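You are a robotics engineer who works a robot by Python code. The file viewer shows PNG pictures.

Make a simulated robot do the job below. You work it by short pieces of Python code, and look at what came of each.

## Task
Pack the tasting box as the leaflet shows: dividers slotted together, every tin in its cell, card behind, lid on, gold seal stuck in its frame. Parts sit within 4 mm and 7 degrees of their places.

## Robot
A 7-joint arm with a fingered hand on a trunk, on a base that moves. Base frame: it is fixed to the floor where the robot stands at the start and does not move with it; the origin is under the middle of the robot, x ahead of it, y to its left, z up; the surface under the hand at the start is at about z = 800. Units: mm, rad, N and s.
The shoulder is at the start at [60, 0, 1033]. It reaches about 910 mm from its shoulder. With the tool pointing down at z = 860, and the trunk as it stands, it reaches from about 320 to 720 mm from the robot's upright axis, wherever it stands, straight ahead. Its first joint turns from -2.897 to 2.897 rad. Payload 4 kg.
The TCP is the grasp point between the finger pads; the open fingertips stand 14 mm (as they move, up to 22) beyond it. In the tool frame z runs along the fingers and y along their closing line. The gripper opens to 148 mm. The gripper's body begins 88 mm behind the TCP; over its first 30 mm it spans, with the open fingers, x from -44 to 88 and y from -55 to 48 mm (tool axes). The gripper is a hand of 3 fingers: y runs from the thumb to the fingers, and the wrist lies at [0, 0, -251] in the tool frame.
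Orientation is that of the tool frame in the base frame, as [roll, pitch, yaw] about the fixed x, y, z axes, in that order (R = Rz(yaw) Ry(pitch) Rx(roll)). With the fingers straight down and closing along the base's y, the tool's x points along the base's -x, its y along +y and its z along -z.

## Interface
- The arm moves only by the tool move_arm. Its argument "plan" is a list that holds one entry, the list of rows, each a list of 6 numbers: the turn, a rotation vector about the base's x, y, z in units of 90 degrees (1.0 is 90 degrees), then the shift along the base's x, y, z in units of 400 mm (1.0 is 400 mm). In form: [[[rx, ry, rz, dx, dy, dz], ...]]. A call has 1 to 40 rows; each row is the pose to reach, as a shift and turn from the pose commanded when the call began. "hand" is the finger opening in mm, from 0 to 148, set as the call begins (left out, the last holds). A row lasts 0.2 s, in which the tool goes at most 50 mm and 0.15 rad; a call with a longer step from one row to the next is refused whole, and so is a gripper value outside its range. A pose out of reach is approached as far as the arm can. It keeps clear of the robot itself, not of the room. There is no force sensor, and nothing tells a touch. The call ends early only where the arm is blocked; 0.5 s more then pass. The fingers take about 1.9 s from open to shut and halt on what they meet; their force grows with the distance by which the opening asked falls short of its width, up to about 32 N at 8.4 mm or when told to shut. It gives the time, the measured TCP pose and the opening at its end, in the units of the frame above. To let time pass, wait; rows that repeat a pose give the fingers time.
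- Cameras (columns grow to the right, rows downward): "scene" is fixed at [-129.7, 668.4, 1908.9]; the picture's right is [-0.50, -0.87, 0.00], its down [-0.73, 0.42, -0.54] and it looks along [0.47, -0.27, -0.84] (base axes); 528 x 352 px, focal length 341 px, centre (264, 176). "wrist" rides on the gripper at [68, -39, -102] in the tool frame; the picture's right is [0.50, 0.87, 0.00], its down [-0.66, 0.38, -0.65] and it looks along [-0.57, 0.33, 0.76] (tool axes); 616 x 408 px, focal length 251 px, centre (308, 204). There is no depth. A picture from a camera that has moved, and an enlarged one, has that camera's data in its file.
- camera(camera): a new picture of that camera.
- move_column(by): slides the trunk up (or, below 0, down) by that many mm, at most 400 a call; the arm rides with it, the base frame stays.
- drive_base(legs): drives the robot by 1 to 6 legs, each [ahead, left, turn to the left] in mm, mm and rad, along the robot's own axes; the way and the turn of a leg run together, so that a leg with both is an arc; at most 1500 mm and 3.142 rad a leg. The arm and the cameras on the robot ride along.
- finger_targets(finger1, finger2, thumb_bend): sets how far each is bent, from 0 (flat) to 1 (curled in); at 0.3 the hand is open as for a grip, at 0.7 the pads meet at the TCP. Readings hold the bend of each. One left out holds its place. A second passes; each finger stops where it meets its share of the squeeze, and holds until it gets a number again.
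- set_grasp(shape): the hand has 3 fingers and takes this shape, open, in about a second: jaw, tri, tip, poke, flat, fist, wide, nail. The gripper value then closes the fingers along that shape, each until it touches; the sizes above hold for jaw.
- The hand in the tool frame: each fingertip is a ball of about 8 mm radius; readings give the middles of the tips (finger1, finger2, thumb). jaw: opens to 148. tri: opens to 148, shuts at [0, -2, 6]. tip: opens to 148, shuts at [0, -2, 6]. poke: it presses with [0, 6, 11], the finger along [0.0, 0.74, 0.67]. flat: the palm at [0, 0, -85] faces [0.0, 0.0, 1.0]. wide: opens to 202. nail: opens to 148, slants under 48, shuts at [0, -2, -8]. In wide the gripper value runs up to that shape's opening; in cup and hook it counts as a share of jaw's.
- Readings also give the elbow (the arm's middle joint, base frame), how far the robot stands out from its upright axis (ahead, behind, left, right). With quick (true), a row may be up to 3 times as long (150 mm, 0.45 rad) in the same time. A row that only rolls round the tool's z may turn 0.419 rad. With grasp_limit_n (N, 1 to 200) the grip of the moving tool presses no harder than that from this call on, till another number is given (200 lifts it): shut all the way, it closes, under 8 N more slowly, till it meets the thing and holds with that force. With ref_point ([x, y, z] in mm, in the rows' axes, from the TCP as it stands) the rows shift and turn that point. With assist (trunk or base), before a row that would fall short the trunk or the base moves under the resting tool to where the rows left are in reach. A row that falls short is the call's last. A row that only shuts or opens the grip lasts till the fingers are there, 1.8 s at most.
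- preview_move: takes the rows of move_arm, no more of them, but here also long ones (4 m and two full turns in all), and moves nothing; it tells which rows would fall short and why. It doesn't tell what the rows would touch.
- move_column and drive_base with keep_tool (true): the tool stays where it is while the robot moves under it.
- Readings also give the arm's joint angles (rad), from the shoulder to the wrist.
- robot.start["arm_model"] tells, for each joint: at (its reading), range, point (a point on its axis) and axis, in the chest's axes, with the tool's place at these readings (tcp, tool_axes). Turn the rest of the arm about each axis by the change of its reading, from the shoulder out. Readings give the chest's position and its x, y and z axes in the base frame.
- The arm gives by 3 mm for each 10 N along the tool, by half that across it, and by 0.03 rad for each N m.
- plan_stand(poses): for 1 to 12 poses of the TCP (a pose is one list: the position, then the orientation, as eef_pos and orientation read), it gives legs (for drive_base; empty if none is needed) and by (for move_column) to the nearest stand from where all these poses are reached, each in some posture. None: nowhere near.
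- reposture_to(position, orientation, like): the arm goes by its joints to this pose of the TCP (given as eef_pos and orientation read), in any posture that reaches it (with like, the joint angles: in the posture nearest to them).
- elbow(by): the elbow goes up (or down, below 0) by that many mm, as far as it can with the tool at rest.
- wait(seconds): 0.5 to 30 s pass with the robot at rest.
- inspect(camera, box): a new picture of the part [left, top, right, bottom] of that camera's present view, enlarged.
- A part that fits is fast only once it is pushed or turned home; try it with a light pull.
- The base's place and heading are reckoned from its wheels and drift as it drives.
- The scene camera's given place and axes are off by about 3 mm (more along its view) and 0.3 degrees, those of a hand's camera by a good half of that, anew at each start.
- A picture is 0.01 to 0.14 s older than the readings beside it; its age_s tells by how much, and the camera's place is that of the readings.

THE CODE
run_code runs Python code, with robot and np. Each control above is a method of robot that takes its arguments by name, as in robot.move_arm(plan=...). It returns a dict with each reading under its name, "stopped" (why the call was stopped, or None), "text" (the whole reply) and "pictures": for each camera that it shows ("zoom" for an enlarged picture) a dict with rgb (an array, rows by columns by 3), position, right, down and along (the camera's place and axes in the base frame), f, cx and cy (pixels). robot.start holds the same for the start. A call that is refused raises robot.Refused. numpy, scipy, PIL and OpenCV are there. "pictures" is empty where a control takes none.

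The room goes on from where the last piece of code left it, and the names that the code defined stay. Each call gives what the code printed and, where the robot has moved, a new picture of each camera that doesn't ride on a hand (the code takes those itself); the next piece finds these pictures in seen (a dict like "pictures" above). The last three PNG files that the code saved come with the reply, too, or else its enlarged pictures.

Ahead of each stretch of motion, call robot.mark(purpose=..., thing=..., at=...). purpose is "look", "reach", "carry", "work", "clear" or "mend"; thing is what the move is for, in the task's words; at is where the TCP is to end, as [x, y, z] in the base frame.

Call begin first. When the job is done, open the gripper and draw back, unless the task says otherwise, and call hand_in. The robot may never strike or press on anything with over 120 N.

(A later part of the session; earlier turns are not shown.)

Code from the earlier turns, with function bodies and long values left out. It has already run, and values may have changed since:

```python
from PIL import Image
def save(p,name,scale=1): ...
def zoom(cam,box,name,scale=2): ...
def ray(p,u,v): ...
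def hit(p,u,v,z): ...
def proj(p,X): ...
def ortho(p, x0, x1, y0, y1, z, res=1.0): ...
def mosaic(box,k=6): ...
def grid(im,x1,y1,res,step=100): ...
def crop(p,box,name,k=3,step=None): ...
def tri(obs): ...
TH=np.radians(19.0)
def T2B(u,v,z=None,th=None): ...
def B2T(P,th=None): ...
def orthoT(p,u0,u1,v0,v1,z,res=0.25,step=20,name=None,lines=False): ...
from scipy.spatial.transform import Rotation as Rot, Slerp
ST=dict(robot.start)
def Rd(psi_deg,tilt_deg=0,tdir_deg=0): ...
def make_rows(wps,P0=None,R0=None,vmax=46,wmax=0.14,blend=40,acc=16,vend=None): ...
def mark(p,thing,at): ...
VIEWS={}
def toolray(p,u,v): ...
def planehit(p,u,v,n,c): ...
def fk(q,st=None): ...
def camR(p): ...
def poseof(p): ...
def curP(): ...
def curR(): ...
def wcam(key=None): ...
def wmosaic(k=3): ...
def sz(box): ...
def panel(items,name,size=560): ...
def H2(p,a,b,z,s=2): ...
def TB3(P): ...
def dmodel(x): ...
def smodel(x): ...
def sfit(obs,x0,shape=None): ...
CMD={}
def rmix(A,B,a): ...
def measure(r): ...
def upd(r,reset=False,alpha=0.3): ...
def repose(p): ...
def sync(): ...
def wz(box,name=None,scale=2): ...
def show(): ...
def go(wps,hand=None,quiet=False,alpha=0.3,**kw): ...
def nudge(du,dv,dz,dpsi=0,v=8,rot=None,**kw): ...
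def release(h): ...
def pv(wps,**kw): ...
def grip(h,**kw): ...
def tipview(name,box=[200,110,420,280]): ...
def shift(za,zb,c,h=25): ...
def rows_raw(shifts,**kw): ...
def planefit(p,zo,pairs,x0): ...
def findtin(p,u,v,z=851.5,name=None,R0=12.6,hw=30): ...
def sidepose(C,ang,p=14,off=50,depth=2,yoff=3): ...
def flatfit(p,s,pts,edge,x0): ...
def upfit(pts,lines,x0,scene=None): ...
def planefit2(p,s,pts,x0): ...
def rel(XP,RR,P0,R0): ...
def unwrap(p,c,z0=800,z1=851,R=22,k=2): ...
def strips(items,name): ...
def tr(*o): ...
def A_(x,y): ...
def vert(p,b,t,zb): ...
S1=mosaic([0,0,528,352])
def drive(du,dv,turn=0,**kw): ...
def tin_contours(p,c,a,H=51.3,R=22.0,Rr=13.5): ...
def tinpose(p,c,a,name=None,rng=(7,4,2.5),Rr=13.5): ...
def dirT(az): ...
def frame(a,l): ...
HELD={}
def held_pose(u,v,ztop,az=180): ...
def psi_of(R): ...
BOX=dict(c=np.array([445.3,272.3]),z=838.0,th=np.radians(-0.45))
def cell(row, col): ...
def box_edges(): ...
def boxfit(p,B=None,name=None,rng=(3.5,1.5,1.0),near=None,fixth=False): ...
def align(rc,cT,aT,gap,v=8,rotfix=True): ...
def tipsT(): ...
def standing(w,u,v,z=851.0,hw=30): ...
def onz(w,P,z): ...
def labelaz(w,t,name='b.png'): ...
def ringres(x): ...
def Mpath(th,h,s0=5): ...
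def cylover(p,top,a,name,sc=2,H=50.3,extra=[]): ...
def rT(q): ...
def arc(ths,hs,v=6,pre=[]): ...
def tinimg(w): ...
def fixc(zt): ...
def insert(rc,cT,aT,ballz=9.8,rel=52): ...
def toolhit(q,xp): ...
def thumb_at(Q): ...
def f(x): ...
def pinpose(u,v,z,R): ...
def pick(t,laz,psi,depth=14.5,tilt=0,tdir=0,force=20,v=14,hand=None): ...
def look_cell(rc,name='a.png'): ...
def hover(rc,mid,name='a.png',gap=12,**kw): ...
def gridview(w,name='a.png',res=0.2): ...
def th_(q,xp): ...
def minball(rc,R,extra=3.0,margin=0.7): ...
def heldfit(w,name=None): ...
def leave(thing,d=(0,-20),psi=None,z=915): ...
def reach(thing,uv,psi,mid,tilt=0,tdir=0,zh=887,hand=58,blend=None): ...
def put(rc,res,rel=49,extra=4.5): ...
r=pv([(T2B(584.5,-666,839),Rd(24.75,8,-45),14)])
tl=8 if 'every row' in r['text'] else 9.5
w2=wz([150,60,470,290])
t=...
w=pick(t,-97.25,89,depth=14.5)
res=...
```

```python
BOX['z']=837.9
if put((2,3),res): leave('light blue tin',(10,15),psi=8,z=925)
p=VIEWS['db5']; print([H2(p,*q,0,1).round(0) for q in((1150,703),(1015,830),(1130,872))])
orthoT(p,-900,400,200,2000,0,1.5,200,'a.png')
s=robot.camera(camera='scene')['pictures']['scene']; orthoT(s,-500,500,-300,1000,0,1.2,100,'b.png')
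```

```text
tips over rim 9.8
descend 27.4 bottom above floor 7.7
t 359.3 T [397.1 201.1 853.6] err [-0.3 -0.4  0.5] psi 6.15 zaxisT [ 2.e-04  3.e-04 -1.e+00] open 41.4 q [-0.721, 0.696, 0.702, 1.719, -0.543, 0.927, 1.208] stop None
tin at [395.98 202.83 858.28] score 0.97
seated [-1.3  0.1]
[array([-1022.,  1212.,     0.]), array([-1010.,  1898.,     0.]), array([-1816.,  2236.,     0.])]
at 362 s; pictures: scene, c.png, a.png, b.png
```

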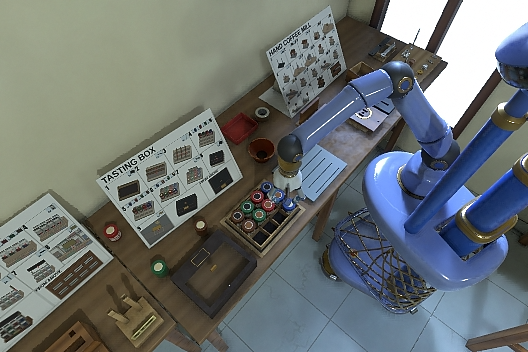

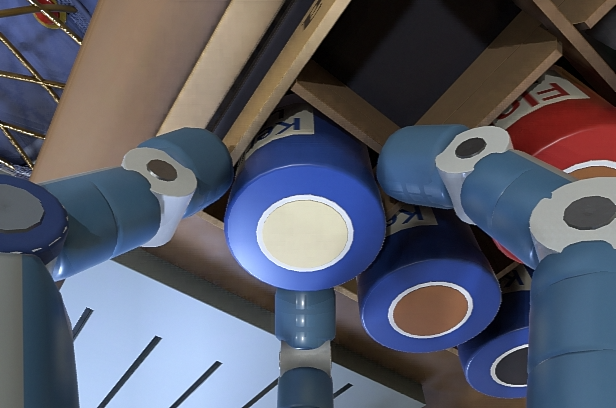

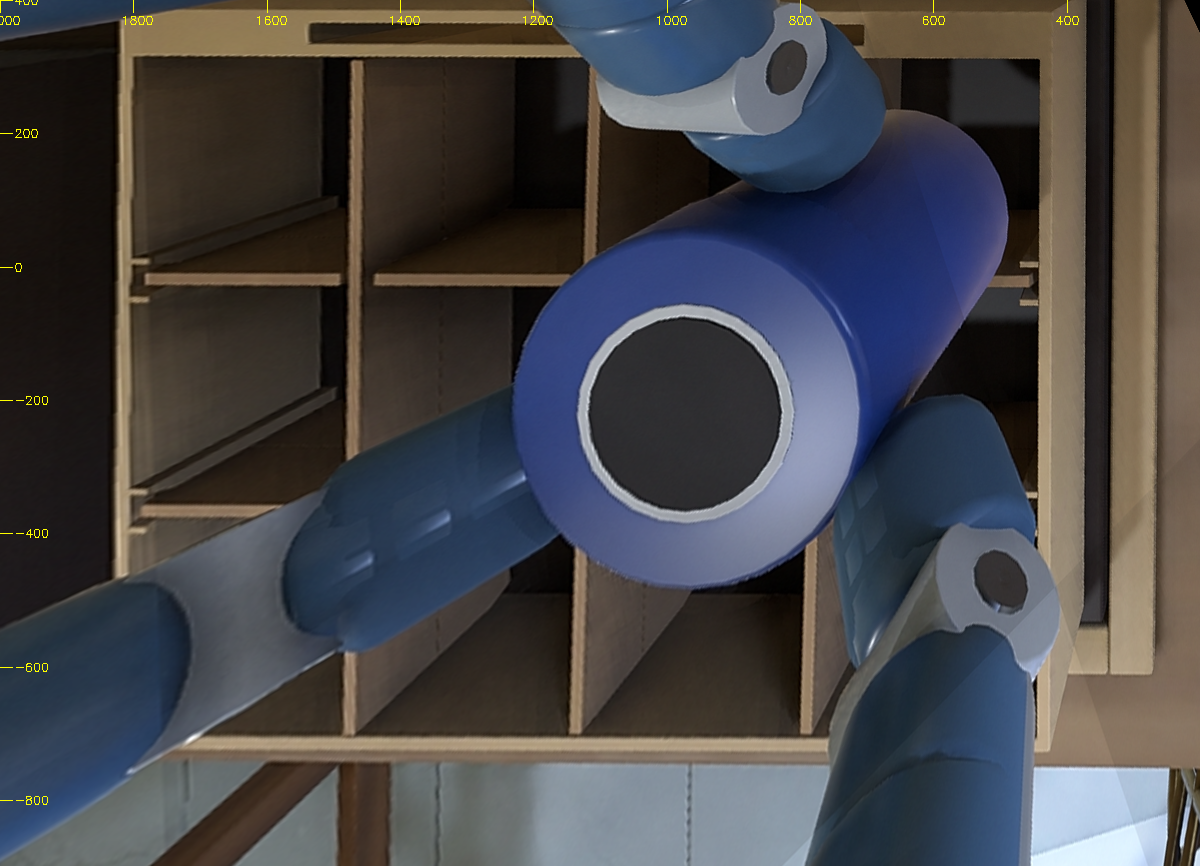

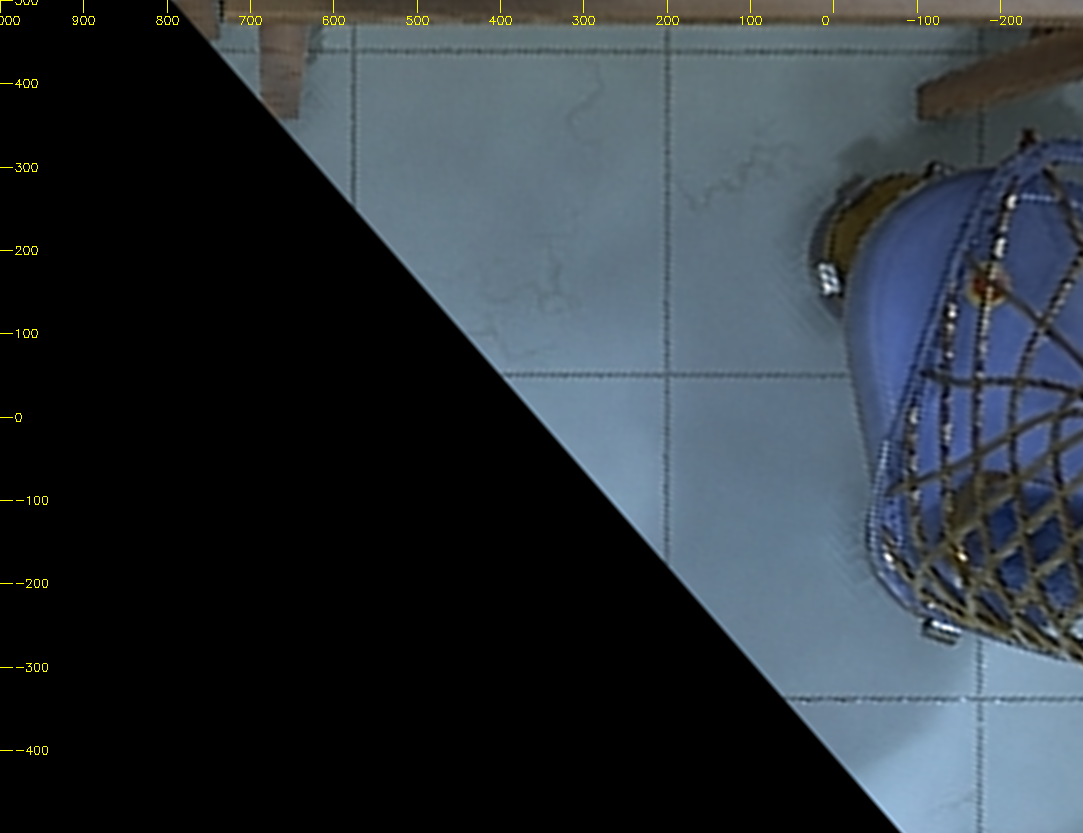

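```python
mark('reach','light red tin',T2B(785,670,845))
go([(T2B(500,60,930),Rd(30),46),(T2B(545,-115,930),Rd(55),46)],hand=54,blend=80,quiet=True)
drive(0,745)
go([(T2B(655,678,905),Rd(60,8,0),36)])
w=wmosaic(); save(w,'a.png',1); VIEWS['lr1']=w; print(B2T(np.array(ST['elbow'])))
Image.fromarray(S1['rgb'][150*6:290*6,20*6:190*6]).save('b.png')
```

```text
stand T [ 40.6 591.6] heading -19.69 stop None
t 370.3 T [546.4 630.6 930. ] err [0. 0. 0.] psi 54.30 zaxisT [ 3.6e-03 -3.0e-04 -1.0e+00] open 53.6 q [0.253, 0.569, 0.963, 1.772, -0.525, 1.08, -0.387] stop None
t 372.0 T [655.  677.3 905.7] err [ 0.1 -0.9  0.8] psi 60.09 zaxisT [ 0.1365  0.0018 -0.9906] open 53.6 q [-0.021, 0.803, 0.841, 1.431, -0.703, 1.072, -0.398] stop None
[ 357.65737061  518.08411021 1247.2       ]
at 372 s; pictures: scene, a.png, b.png
```

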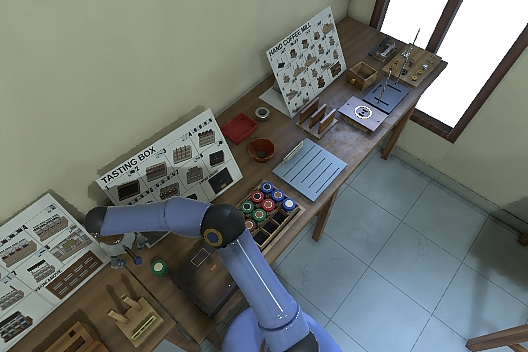

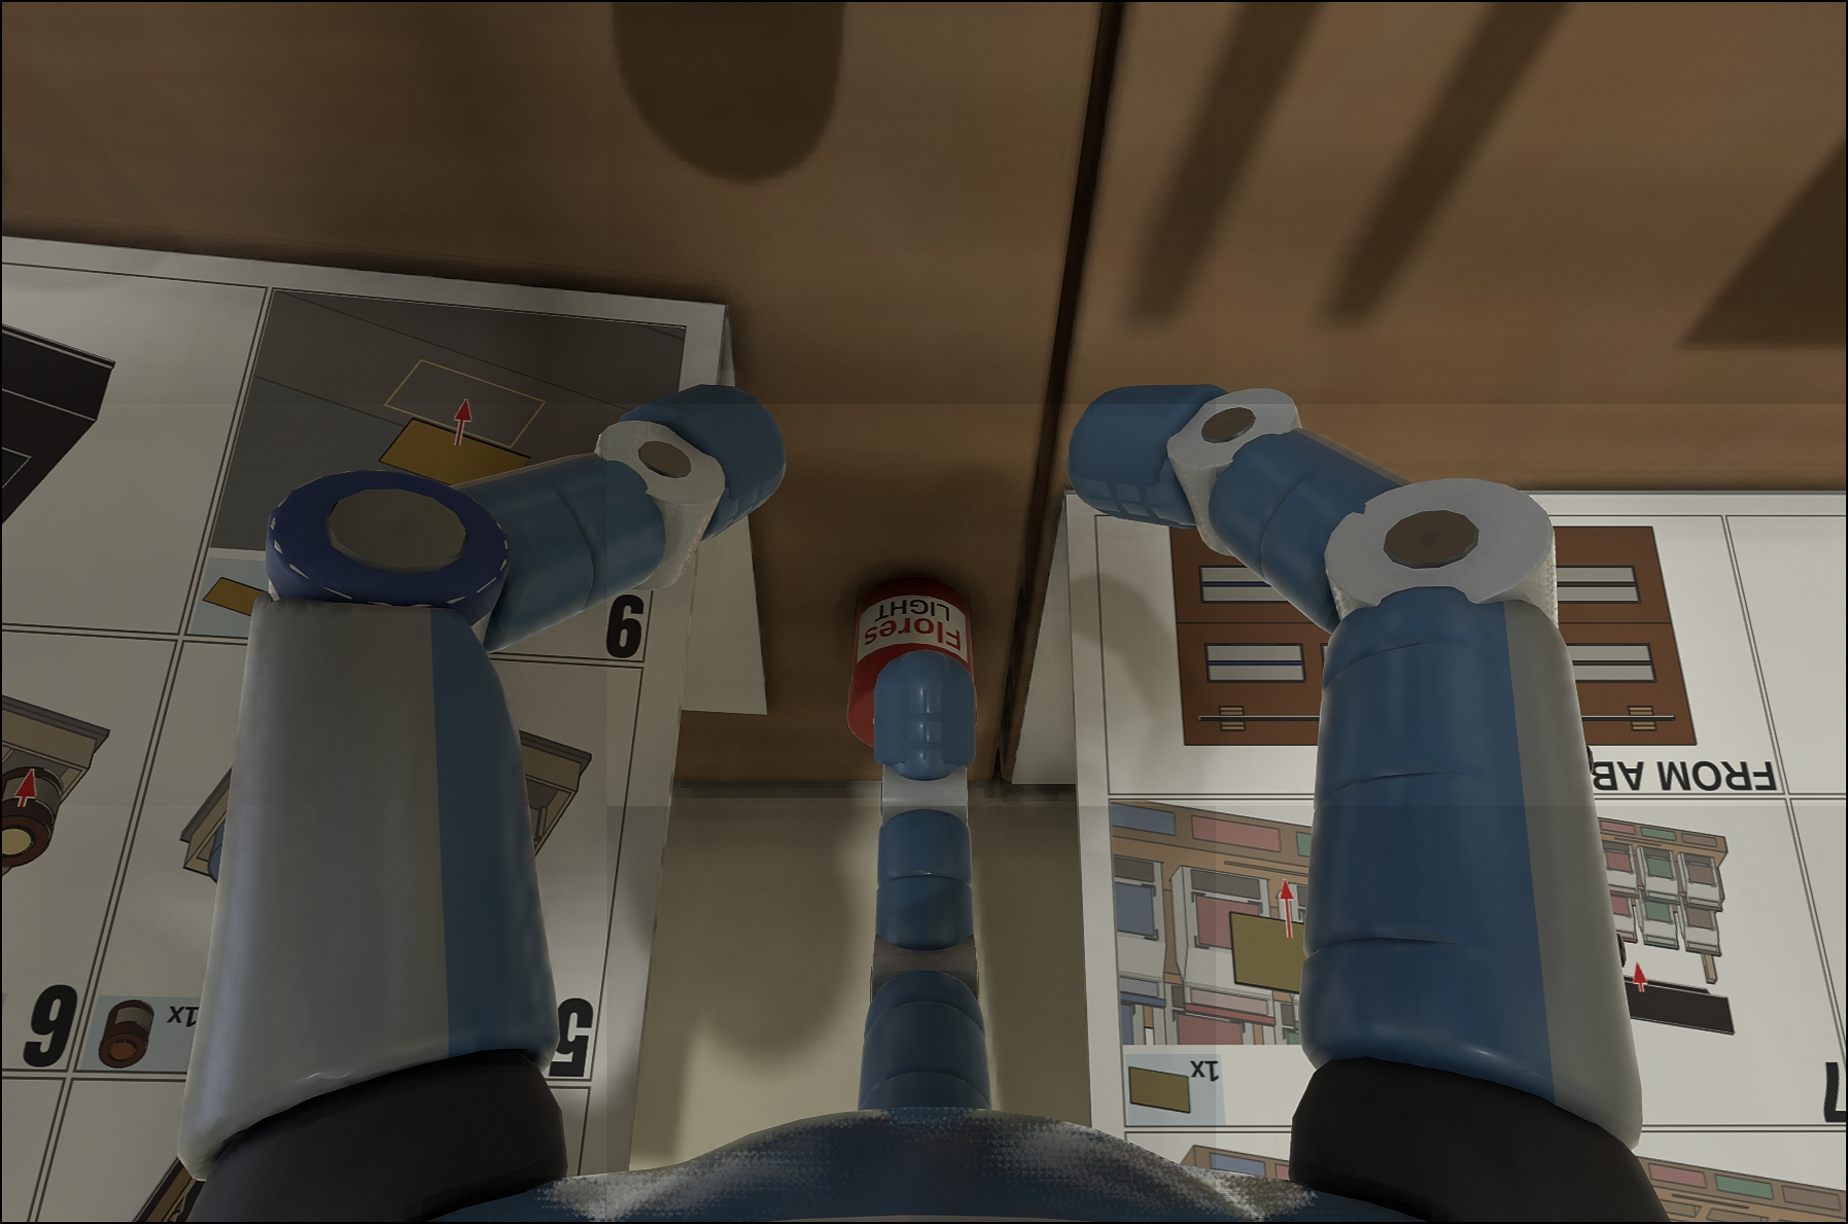

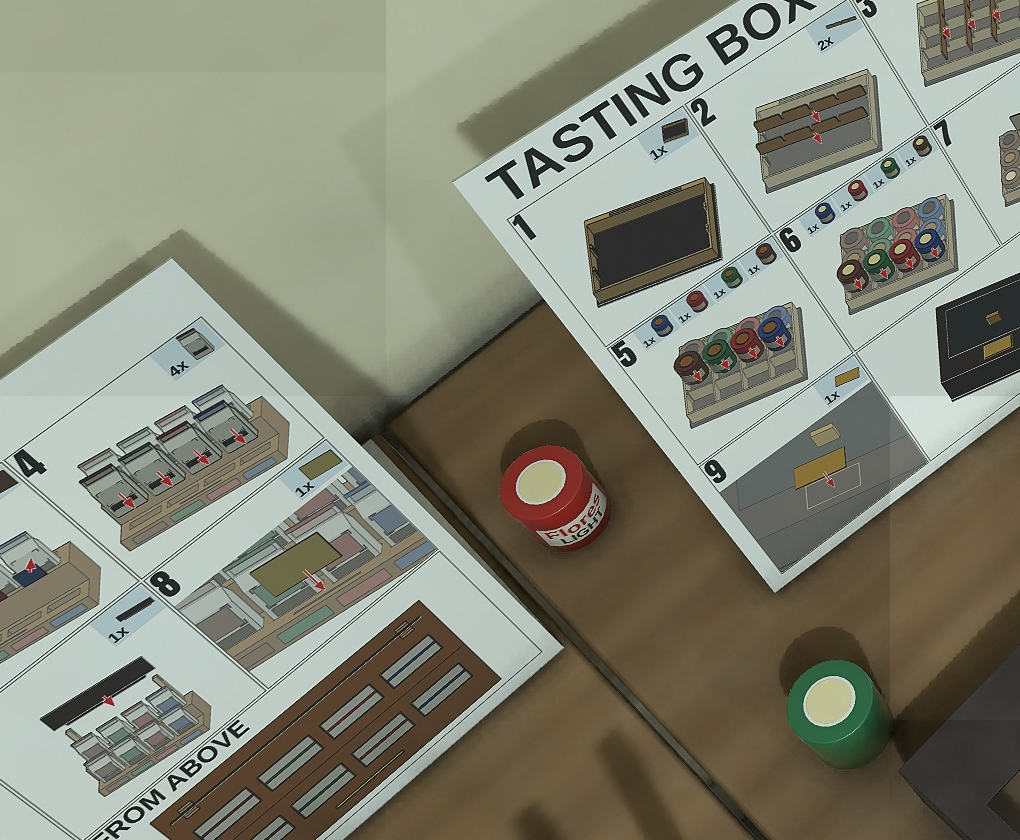

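```python
w=VIEWS['lr1']; o=B2T(np.array(w['position']))
def rw(q): d=H2(w,q[0],q[1],0,1)-o; return d/np.linalg.norm(d)
def leaf(corner,other,far):
    c=H2(w,*corner,802,1); b=H2(w,*other,802,1)-c; b/=np.linalg.norm(b); n=np.cross(rw(corner),rw(far)); e=np.cross(n,b); e/=np.linalg.norm(e); e*=np.sign(e[2]); return c,b,e
LF=[leaf((725,303),(0,236),(628,1165)),leaf((1065,490),(1848,493),(1092,1125))]
for c,b,e in LF: print(c.round(1),b.round(3),e.round(3),np.degrees(np.arccos(e[2])).round(1))
for q in((775,592),(562,652)): print('scene corner',H2(S1,q[0]+120,q[1]+900,802,1))
for q,(c,b,e) in zip(((573,1081),(292,1158)),LF): print([H2(S1,*q,z,1).round(0) for z in(1040,1060,1080)])
print('tin foot',H2(w,915,578,800,1)); orthoT(w,620,900,560,780,801,0.3,20,'a.png')
```

```text
[658.7 624.5 802. ] [-0.102 -0.995  0.   ] [ 0.493 -0.051  0.869] 29.7
[722.8 723.7 802. ] [0.011 1.    0.   ] [ 0.481 -0.005  0.877] 28.8
scene corner [661.32 618.71 802.  ]
scene corner [722.67 718.79 802.  ]
[array([ 831.,  601., 1040.]), array([ 814.,  603., 1060.]), array([ 798.,  604., 1080.])]
[array([ 897.,  717., 1040.]), array([ 878.,  716., 1060.]), array([ 860.,  715., 1080.])]
tin foot [766.25 673.65 800.  ]
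at 372 s; pictures: a.png
```

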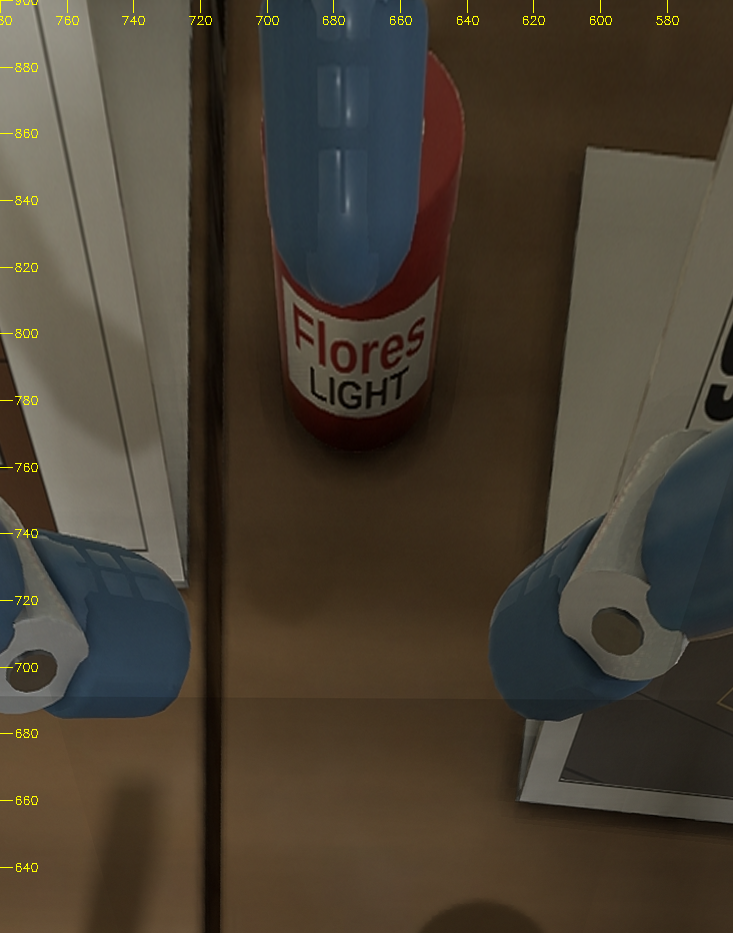

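```python
def hand_spheres(r):
    rp=np.interp(r,[8,20,27,35.5,52,82],[47,53,56.5,62,67,60]); S=[]
    for d in ([0,-1],[0.866,0.5],[-0.866,0.5]):
        d=np.array(d); K=[(r+2,6,10),(r+9.5,-17,11),(rp,-47,13.5),(36,-88,12)]
        for a,b in zip(K[:-1],K[1:]):
            for s in (0,0.33,0.66):
                q=np.array(a)*(1-s)+np.array(b)*s; S.append([*(d*q[0]),q[1],q[2] if s==0 else min(q[2],11)])
    for z in(-108,-122):
        for a in np.linspace(0,2*np.pi,9)[:-1]: S.append([26*np.cos(a),26*np.sin(a),z,22])
    for z in(-160,-190,-220,-251): S.append([0,0,z,43])
    S+=[[70,-40,-108,20],[52,-30,-112,10]]
    return np.array(S)
def leafdist(Q,L,H=310,Wd=420):
    c,b,e=L; n=np.cross(b,e); n*=np.sign(n[0]); D=Q-c; x,y,z=D@b,D@e,D@n-1.5
    return np.sqrt(np.maximum(np.maximum(-x,x-Wd),0)**2+np.maximum(np.maximum(-y,y-H),0)**2+np.maximum(abs(z)-1.5,0)**2)
RT=Rot.from_rotvec([0,0,-TH])
def clr(x,S,tin=None):
    Q=(RT*Rd(x[3],x[4],x[5])).apply(S[:,:3])+x[:3]; c=min((leafdist(Q,L)-S[:,3]).min() for L in LF)
    if tin is not None:
        dr=np.maximum(np.linalg.norm(Q[:,:2]-tin[:2],axis=1)-22.5,0); dz=np.maximum(Q[:,2]-tin[2],0); c=min(c,(np.hypot(dr,dz)-S[:,3]).min()+6)
    return c
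t0=np.array([786,672.5,851.]); Sx=hand_spheres(35.5); x_,y_,h_=ST['robot x, y, heading']; SH=B2T(np.array([x_+60*np.cos(h_),y_+60*np.sin(h_),1033.]))
def gpose(psi,tl,td,depth=16):
    R=RT*Rd(psi,tl,td); return np.r_[t0-[0,0,depth]-R.apply([0,0,5]),psi,tl,td]
def wd(x): return np.linalg.norm(x[:3]+(RT*Rd(*x[3:])).apply([0,0,-251])-SH)
rows=[]
for psi in range(50,95,5):
    for tl in (9,12,15):
        for td in (-45,-30,-15,0,15):
            g=gpose(psi,tl,td); h=g+[0,0,34,0,0,0]; rows.append((round(min(clr(g,Sx),clr(h,Sx)),1),round(clr(g,Sx),1),psi,tl,td,round(wd(h))))
for r_ in sorted([r_ for r_ in rows if r_[5]<=664],reverse=True)[:14]: print(r_)
print([r_ for r_ in sorted(rows,reverse=True) if r_[3]==9 and r_[5]<=664][:4])
```

```text
(np.float64(12.1), np.float64(12.1), 85, 15, -15, 641)
(np.float64(11.1), np.float64(12.2), 90, 9, 0, 663)
(np.float64(10.9), np.float64(11.6), 85, 9, 0, 663)
(np.float64(10.7), np.float64(10.7), 85, 12, -15, 653)
(np.float64(10.5), np.float64(10.5), 90, 12, 0, 649)
(np.float64(10.3), np.float64(11.9), 90, 15, -15, 641)
(np.float64(10.2), np.float64(10.2), 80, 9, 0, 663)
(np.float64(10.1), np.float64(10.1), 85, 12, 0, 649)
(np.float64(10.0), np.float64(10.0), 90, 12, -15, 653)
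(np.float64(9.9), np.float64(10.1), 80, 12, 0, 649)
(np.float64(9.5), np.float64(9.5), 90, 15, 0, 636)
(np.float64(9.4), np.float64(9.4), 85, 15, 0, 636)
(np.float64(8.4), np.float64(8.4), 80, 12, -15, 653)
(np.float64(8.0), np.float64(8.0), 80, 15, -15, 641)
[(np.float64(11.1), np.float64(12.2), 90, 9, 0, 663), (np.float64(10.9), np.float64(11.6), 85, 9, 0, 663), (np.float64(10.2), np.float64(10.2), 80, 9, 0, 663), (np.float64(6.6), np.float64(6.6), 75, 9, 15, 662)]
at 372 s; pictures: none, as the robot has not moved
```

```python
from scipy.optimize import minimize
def pathclr(X,S,tin=None,n=9):
    return min(clr(a+(b-a)*s,S,tin) for a,b in zip(X[:-1],X[1:]) for s in np.linspace(0,1,n))
def optpath(A,Z,V0,S,tin,zmin=0,it=2500,seed=0):
    rng=np.random.default_rng(seed); V=np.array(V0,float); sg=np.array([5,4,4,5,1.5,8.])
    def cost(V):
        X=[A,*V,Z]; L=sum(np.linalg.norm((b-a)*[1,1,1,1,4,0.3]) for a,b in zip(X[:-1],X[1:]))
        return -min(pathclr(X,S,tin),11)+0.01*L+sum(max(wd(v)-661,0)+max(zmin-v[2],0) for v in V)
    c=cost(V)
    for i in range(it):
        V2=V.copy(); k=rng.integers(len(V)); V2[k]+=rng.normal(size=6)*sg*rng.choice([0.25,1])*(rng.random(6)<0.6); c2=cost(V2)
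        if c2<c: V,c=V2,c2
    return V,pathclr([A,*V,Z],S,tin,20)
G=gpose(80,10,0,13.5); A=np.array([655,678,905,60,8,0.]); print(G,wd(G))
Vin,c=optpath(A,G,[[735,692,885,62,10,0],[765,686,880,70,10,0],[783,674,876,78,10,0]],Sx,t0,it=700); print(Vin.round(1),c)
Sg=hand_spheres(27); Z=np.array([660,680,905,75,10,0.])
Vout,c=optpath(G,Z,[[783,674,856,78,10,0],[755,688,862,65,10,0],[715,690,875,62,10,0]],Sg,None,zmin=853,it=600); print(Vout.round(1),c)
```

```text
[785.13175911 672.5        842.42403877  80.          10.
   0.        ] 654.772495249481
[[ 7.213e+02  6.897e+02  8.835e+02  6.480e+01  5.600e+00 -6.800e+00]
 [ 7.576e+02  6.959e+02  8.723e+02  6.860e+01  4.400e+00 -1.270e+01]
 [ 7.797e+02  6.785e+02  8.647e+02  9.460e+01  9.700e+00  3.000e-01]] 6.437791490080162
[[782.3 681.1 858.7  93.2   9.9  11.2]
 [748.5 692.5 862.1  69.5   4.9 -12.4]
 [723.7 690.2 875.8  67.    7.1  -6. ]] 8.04016759431817
at 372 s; pictures: none, as the robot has not moved
```

```python
np.set_printoptions(suppress=True,linewidth=150)
Hh=G+[-2,1,34,2,0.5,0]; print(clr(Hh,Sx,t0),pathclr([Hh,G],Sx),wd(Hh))
Sc=hand_spheres(15)
Vin,c=optpath(A,Hh,[[735,686,885,66,8,0],[763,682,879,74,9,0]],Sc,t0,zmin=875,it=600); print(Vin.round(1),c)
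```

```text
10.253322248116351 10.253322248116351 654.6200913532687
[[739.7 687.8 882.9  57.1   8.4  -2. ]
 [772.  683.9 876.1  60.1   8.5   1.3]] 10.679690784291878
at 372 s; pictures: none, as the robot has not moved
```

```python
def W(x,v): return (T2B(*x[:3]),Rd(*x[3:]),v)
wps=[W([738,687.5,884,59,8.4,0],24),W([771,684,877.5,61,8.8,0],14),W(Hh,10)]
r=pv(wps+[W(G,10)],blend=8)
if 'every row' in r['text']:
    go(wps,hand=14,blend=8); release(53)
    w=wmosaic(); save(w,'a.png',1); t=standing(w,786,672.5); labelaz(w,t); t=onz(w,t,t[2]-1.5); print(t,tipsT().round(1))
```

```text
15 rows; every row is in reach
fingertips at the last pose, as now bent (base frame): [[493.0, 905.0, 832.0], [552.0, 913.0, 842.0], [531.0, 857.0, 836.0]]
t 374.8 T [782.2 671.9 875.8] err [-1.1 -2.  -0.8] psi 82.21 zaxisT [ 0.1852  0.001  -0.9827] open 14.0 q [-0.284, 1.215, 0.777, 0.606, -0.785, 1.306, -1.058] stop None
tin at [781.99 672.15 851.67] score 0.95
label edges: rise 141.25 10 -> centre 202.25 | fall -118.75 -52 -> centre -179.75
[783.20723423 672.54517675 850.16650259] [[756.5 693.5 864.5]
 [815.1 684.6 875.8]
 [778.4 637.4 868.4]]
at 376 s; pictures: scene, a.png, b.png
```

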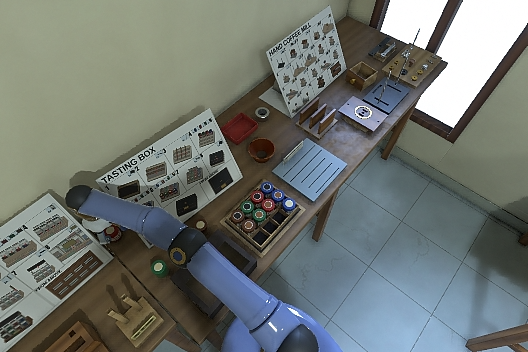

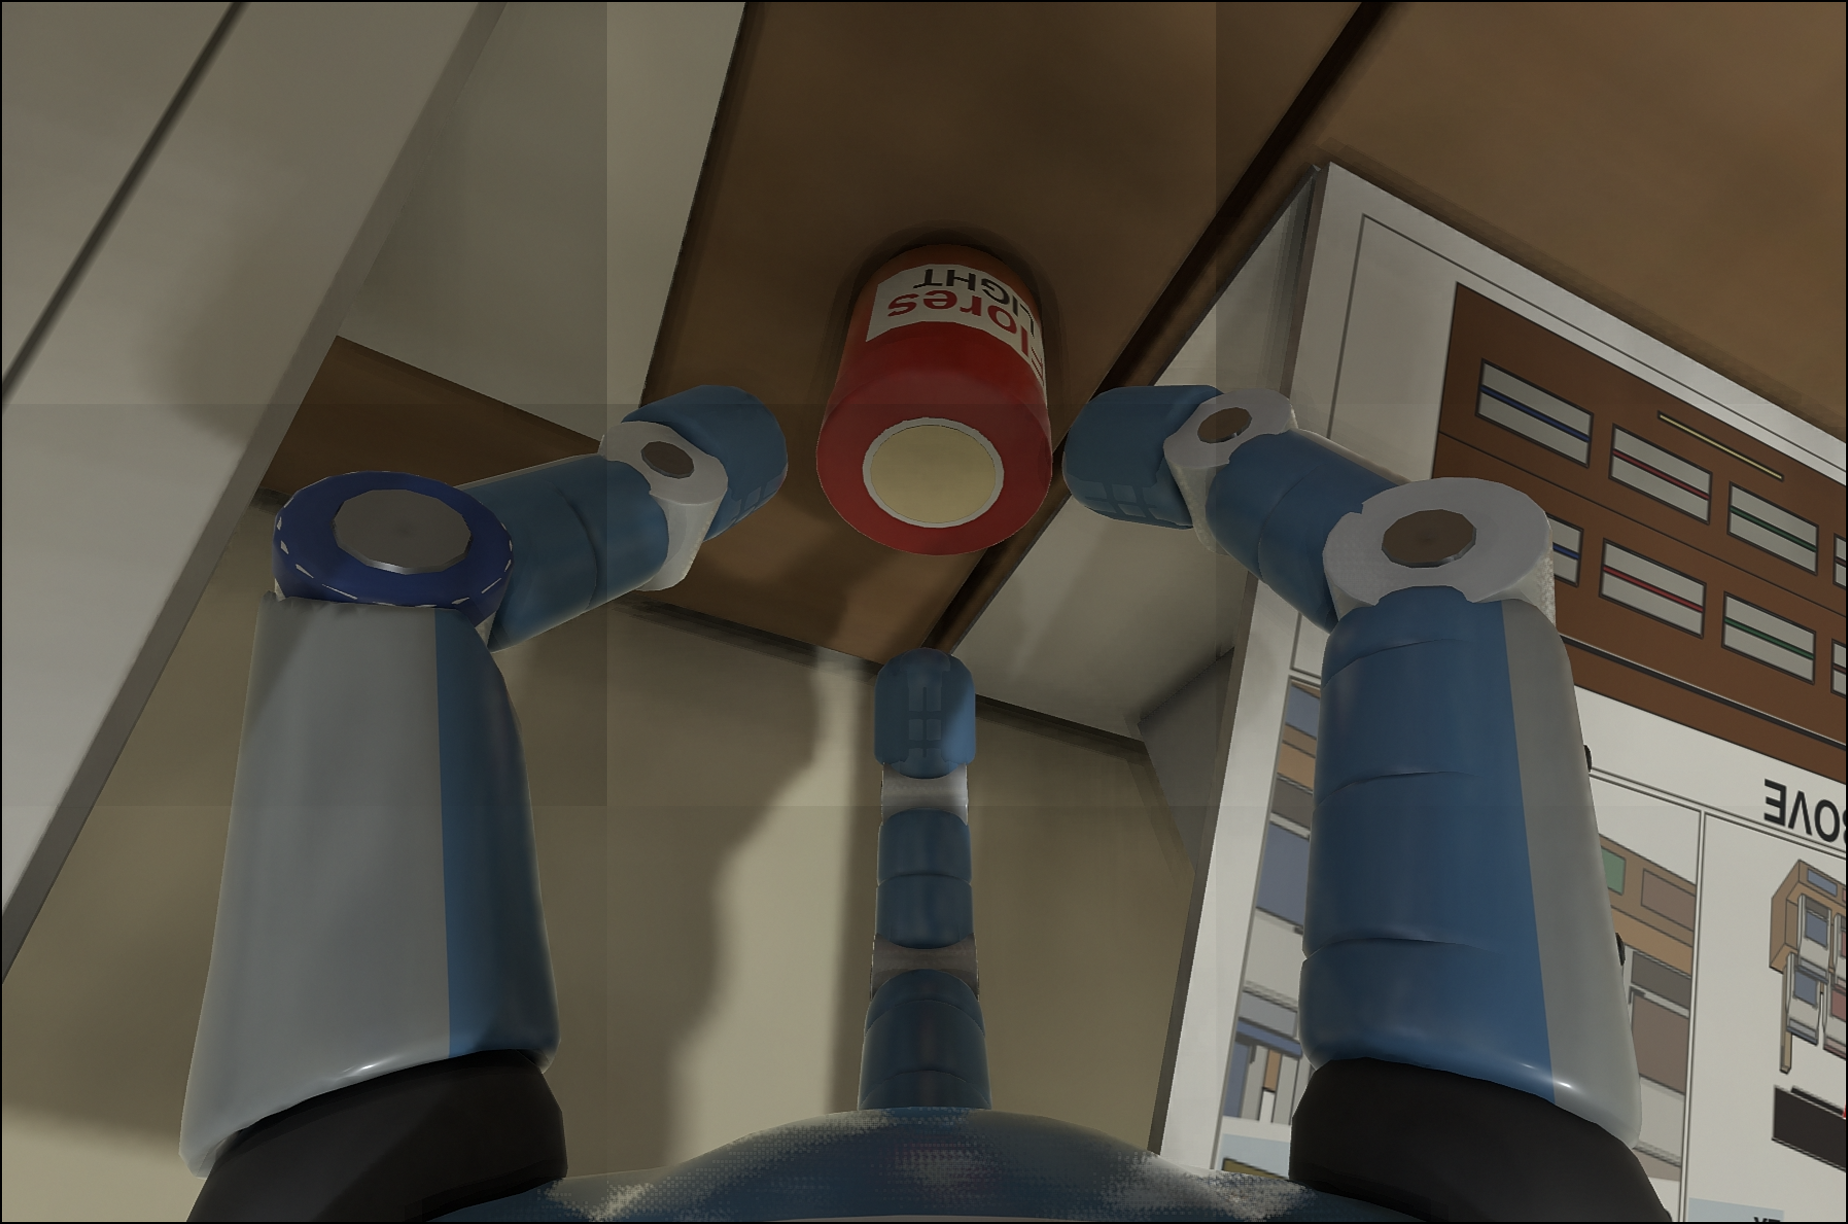

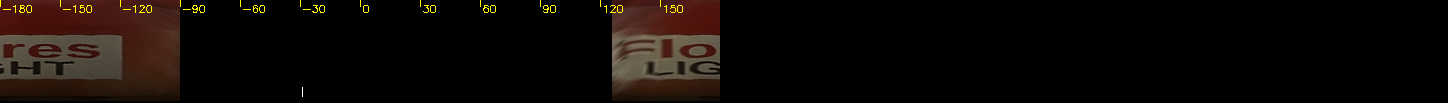

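```python
print('left corner',H2(w,1330,162,802,1))
t=np.array([782.9,672.4,850.6]); w=pick(t,180.2,80,depth=13.8,tilt=9.5,tdir=0,v=9); save(w,'b.png',1)
Gm=np.r_[B2T(curP()),80,9.5,0]; Z=np.array([660,680,903,76,9.5,0.])
Vout,c=optpath(Gm,Z,[[779,679,854,82,9.5,0],[752,689,860,68,7,-5],[720,689,874,66,7,-4]],Sg,None,zmin=852,it=700); print(Vout.round(1),c)
```

```text
left corner [719.58 724.6  802.  ]
t 377.1 T [782.9 672.6 842.6] err [-0.2 -0.1  1. ] psi 80.40 zaxisT [ 0.1651  0.0031 -0.9863] open 52.4 q [-0.295, 1.271, 0.759, 0.581, -0.78, 1.283, -1.037] stop None
opening 42.5 tips [[24.8, 14.3, 5.3], [-23.7, 12.7, 4.3], [-0.2, -26.5, 5.2]] stop None
tin at [779.82 672.07 854.37] score 0.94
raw [  0.9  -1.  -12.2] {'c': array([-2.217,  0.79 , -7.962]), 'a': array([-0.162,  0.031, -0.986]), 'l': array([ 0.972, -0.17 , -0.165])}
[[775.8 678.7 854.4  89.4   8.1 -17.8]
 [749.2 691.6 857.3  71.2   4.6 -13.8]
 [728.3 695.8 869.   61.8   6.1  -4.8]] 8.24727643061555
at 379 s; pictures: scene, b.png
```

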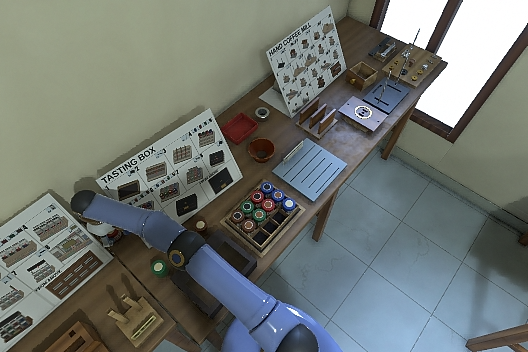

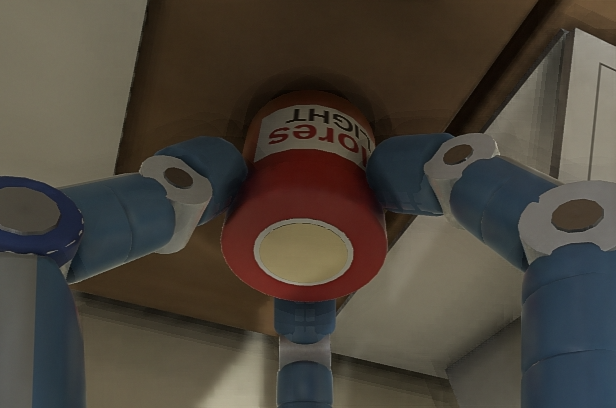

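```python
mark('carry','light red tin',T2B(*cell(2,2),870))
wps=[W([779,677,853,86,9,-10],8),W([750,690,858,70,5.5,-12],12),W([725,693,869,63,6.3,-4],14),W([660,680,903,74,8.5,0],22)]
print(pathclr([Gm]+[np.r_[B2T(x[0]),psi_of(x[1]),tl_,td_] for x,(tl_,td_) in zip(wps,((9,-10),(5.5,-12),(6.3,-4),(8.5,0)))],Sg))
r=pv(wps,acc=8,blend=6)
if 'every row' in r['text']:
    go(wps,acc=8,blend=6); w2=wz([150,60,470,290]); heldfit(w2); print(HELD,ST['fingertips'])
    BOX.update(c=np.array([446.5,276.5]),z=838.2,th=np.radians(-0.4))
    if ST['opening']>35:
        res=hover((2,2),[(T2B(590,620,925),Rd(78,8.5,0),28),(T2B(410,275,925),Rd(80,8.5,0),30)],blend=[50,20],gap=24)
        if res: print(ST['fingertips']); gridview(VIEWS['last'],'b.png')
```

```text
6.8271161231086595
13 rows; every row is in reach
fingertips at the last pose, as now bent (base frame): [[380.0, 871.0, 896.0], [427.0, 872.0, 902.0], [406.0, 831.0, 897.0]]
t 381.5 T [660.  679.1 903.1] err [-0.1 -1.1  0.1] psi 74.14 zaxisT [ 0.1496 -0.0032 -0.9887] open 42.4 q [-0.016, 0.829, 0.867, 1.424, -0.75, 1.073, -0.618] stop None
tin at [657.12 678.5  914.83] score 0.94
tin top [658.3 678.7 913.8] axis [-0.023 -0.012  1.   ] bottom [659.4 679.3 863.8] res 0.15
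{'c': array([ -0.03325458,  -0.46168958, -10.79630067]), 'a': array([-0.12660686,  0.02005942, -0.99175013]), 'l': array([ 0.97159164, -0.1699111 , -0.16474193])} [[24.8, 14.3, 5.3], [-22.9, 12.9, 4.8], [-0.2, -26.5, 5.2]]
hover [397.1 252.  901.5] 80.2
21 rows; every row is in reach
fingertips at the last pose, as now bent (base frame): [[269.0, 378.0, 894.0], [315.0, 385.0, 900.0], [299.0, 342.0, 896.0]]
t 386.2 T [397.3 252.4 901.3] err [ 0.2  0.5 -0.2] psi 80.15 zaxisT [ 0.1258 -0.0014 -0.992 ] open 42.2 q [1.412, 0.625, 1.141, 1.948, -0.634, 0.897, -1.716] stop None
box [445.61 279.85 837.02] deg -0.31 n 81 (u,v edges 62 19 ) res 0.13
cell [394.8 254.8]
tin at [395.84 251.44 912.27] score 0.97
tin top [396.2 251.5 912. ] axis [-0.004 -0.009  1.   ] bottom [396.4 251.9 862. ] res 0.25
in hand [ -0.4  -0.8 -10.7] [-0.122  0.011 -0.992]
[[24.3, 13.1, 5.1], [-23.2, 13.9, 4.4], [-0.2, -26.5, 5.2]]
at 386 s; pictures: scene, a.png, b.png
```

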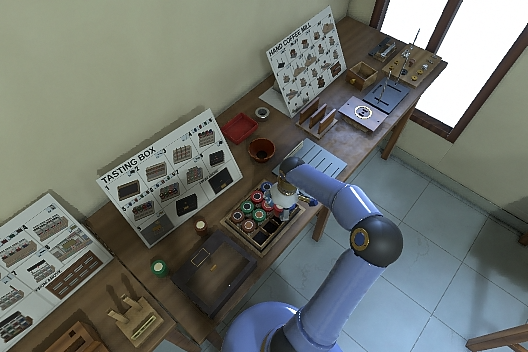

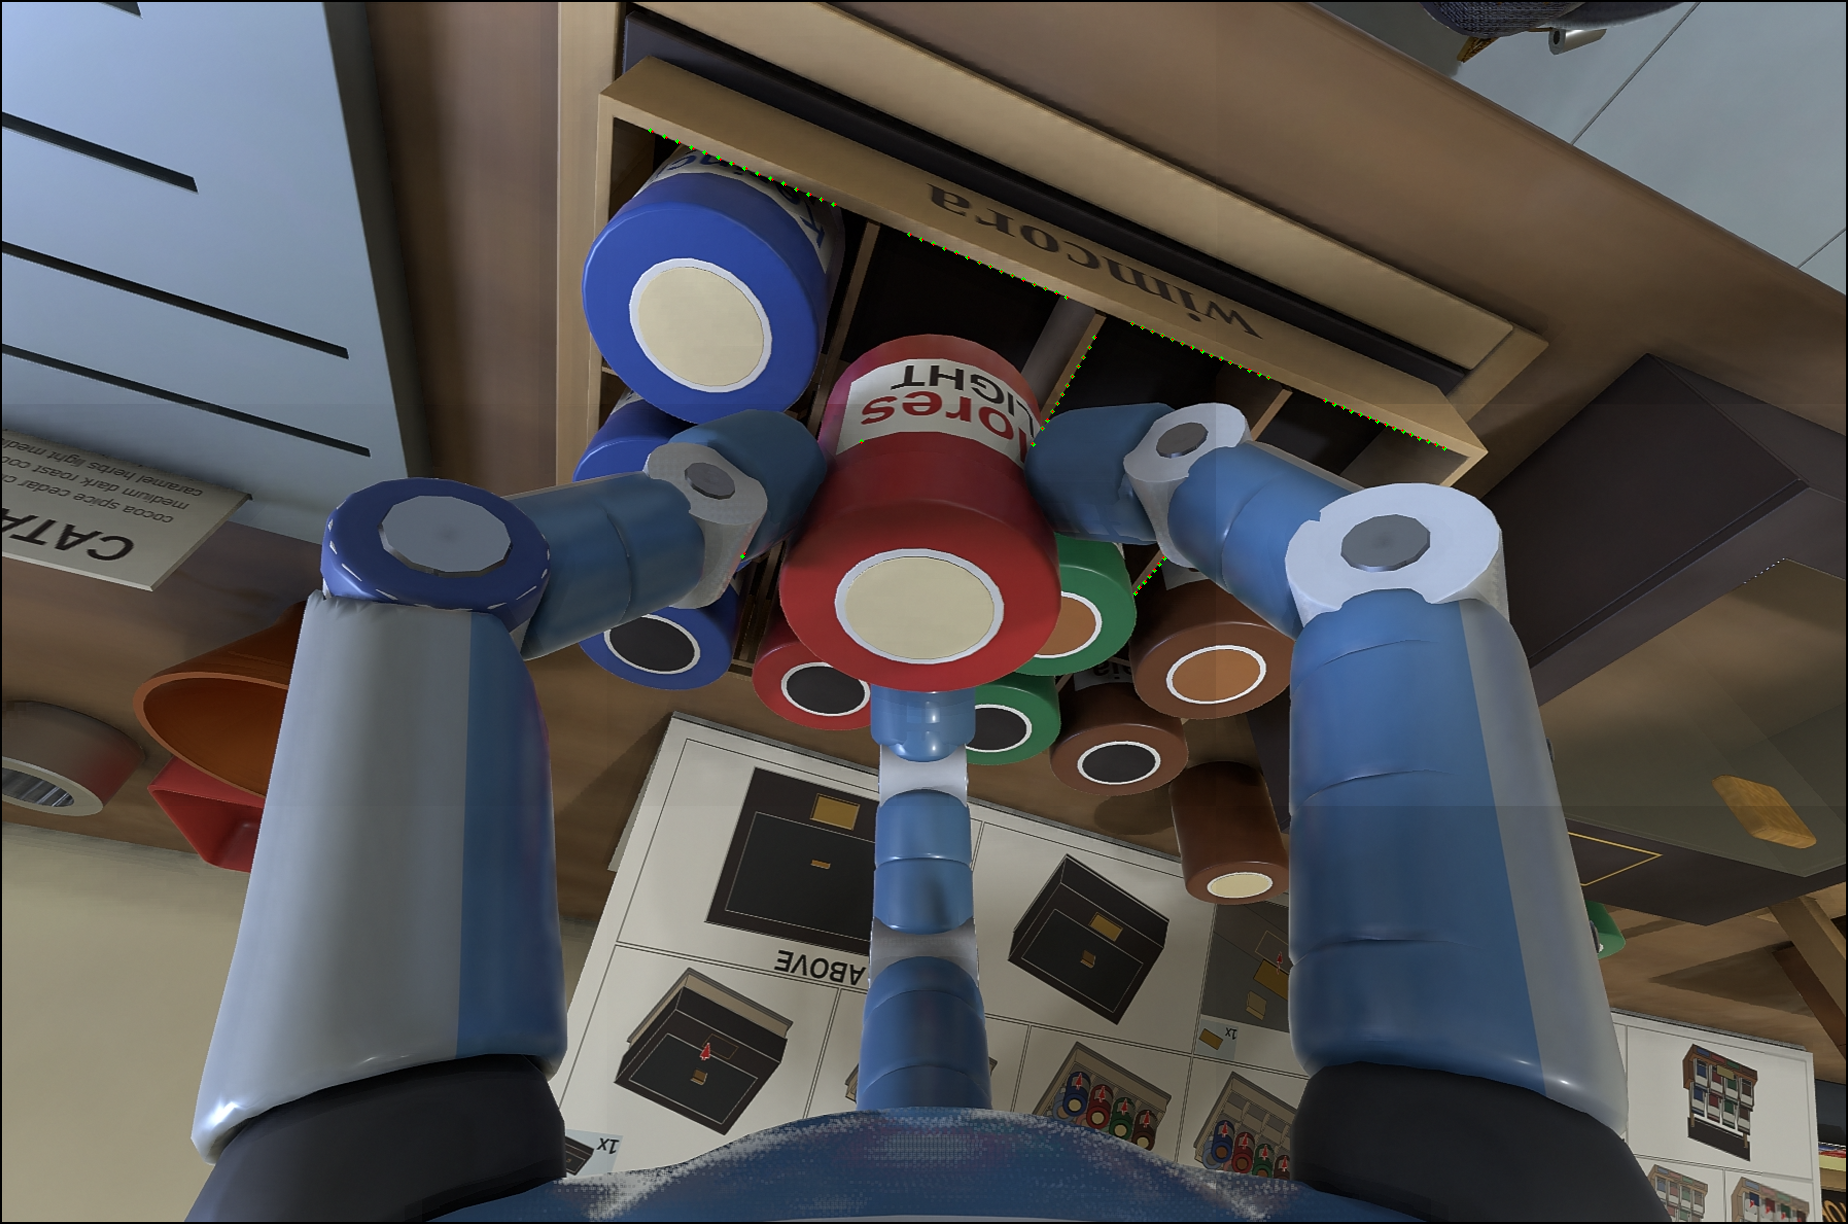

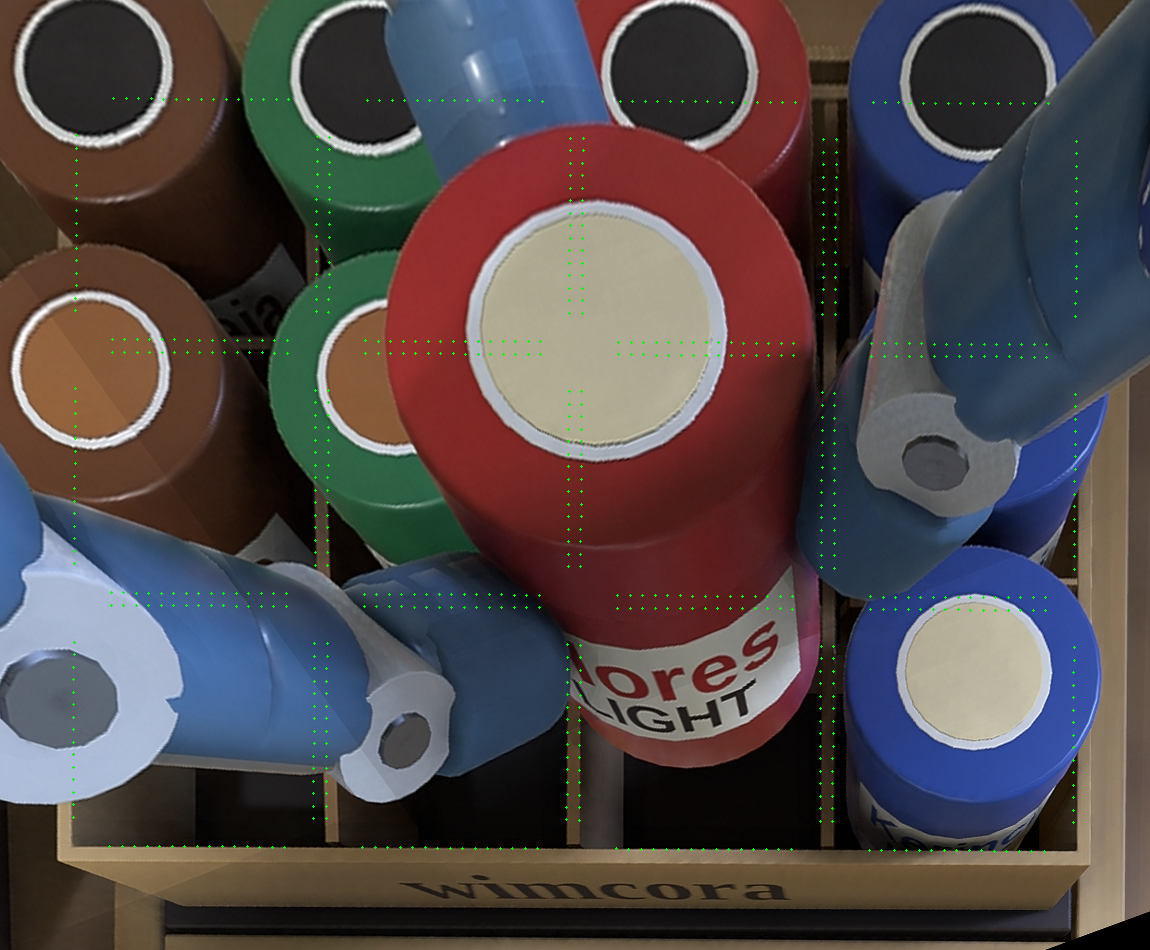

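```python
BOX['z']=837.6; BOX['c']=BOX['c']+[-0.25,-0.15]
print(minball((2,2),curR(),extra=4.5))
ok=put((2,2),res)
```

```text
28.55
tips over rim 28.55
descend 7.8 bottom above floor 27.0
t 387.4 T [395.3 255.6 873.8] err [-0.4  0.4 -0.3] psi 80.23 zaxisT [ 0.1244 -0.001  -0.9922] open 42.2 q [1.375, 0.653, 1.084, 1.988, -0.682, 0.829, -1.679] stop None
tin at [395.94 251.15 857.99] score 0.96
seated [ 1.4 -3.5]
at 389 s; pictures: scene, c.png
```

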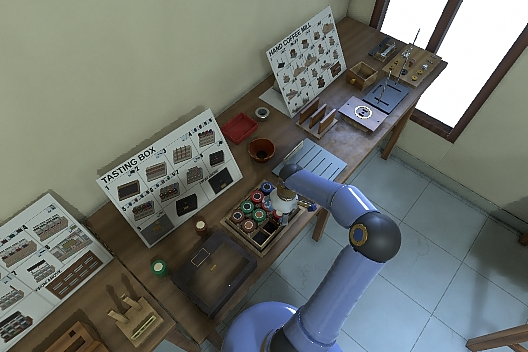

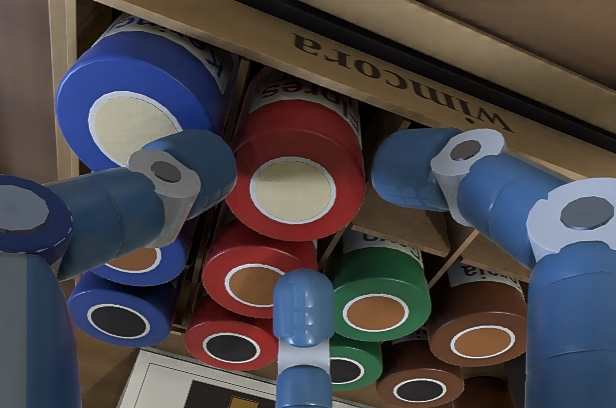

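```python
import inspect as _i
print(B2T(curP()), psi_of(curR()))
```

```text
[395.22689927 255.64398512 873.97722393] 80.20046045960491
at 389 s; pictures: none, as the robot has not moved
```

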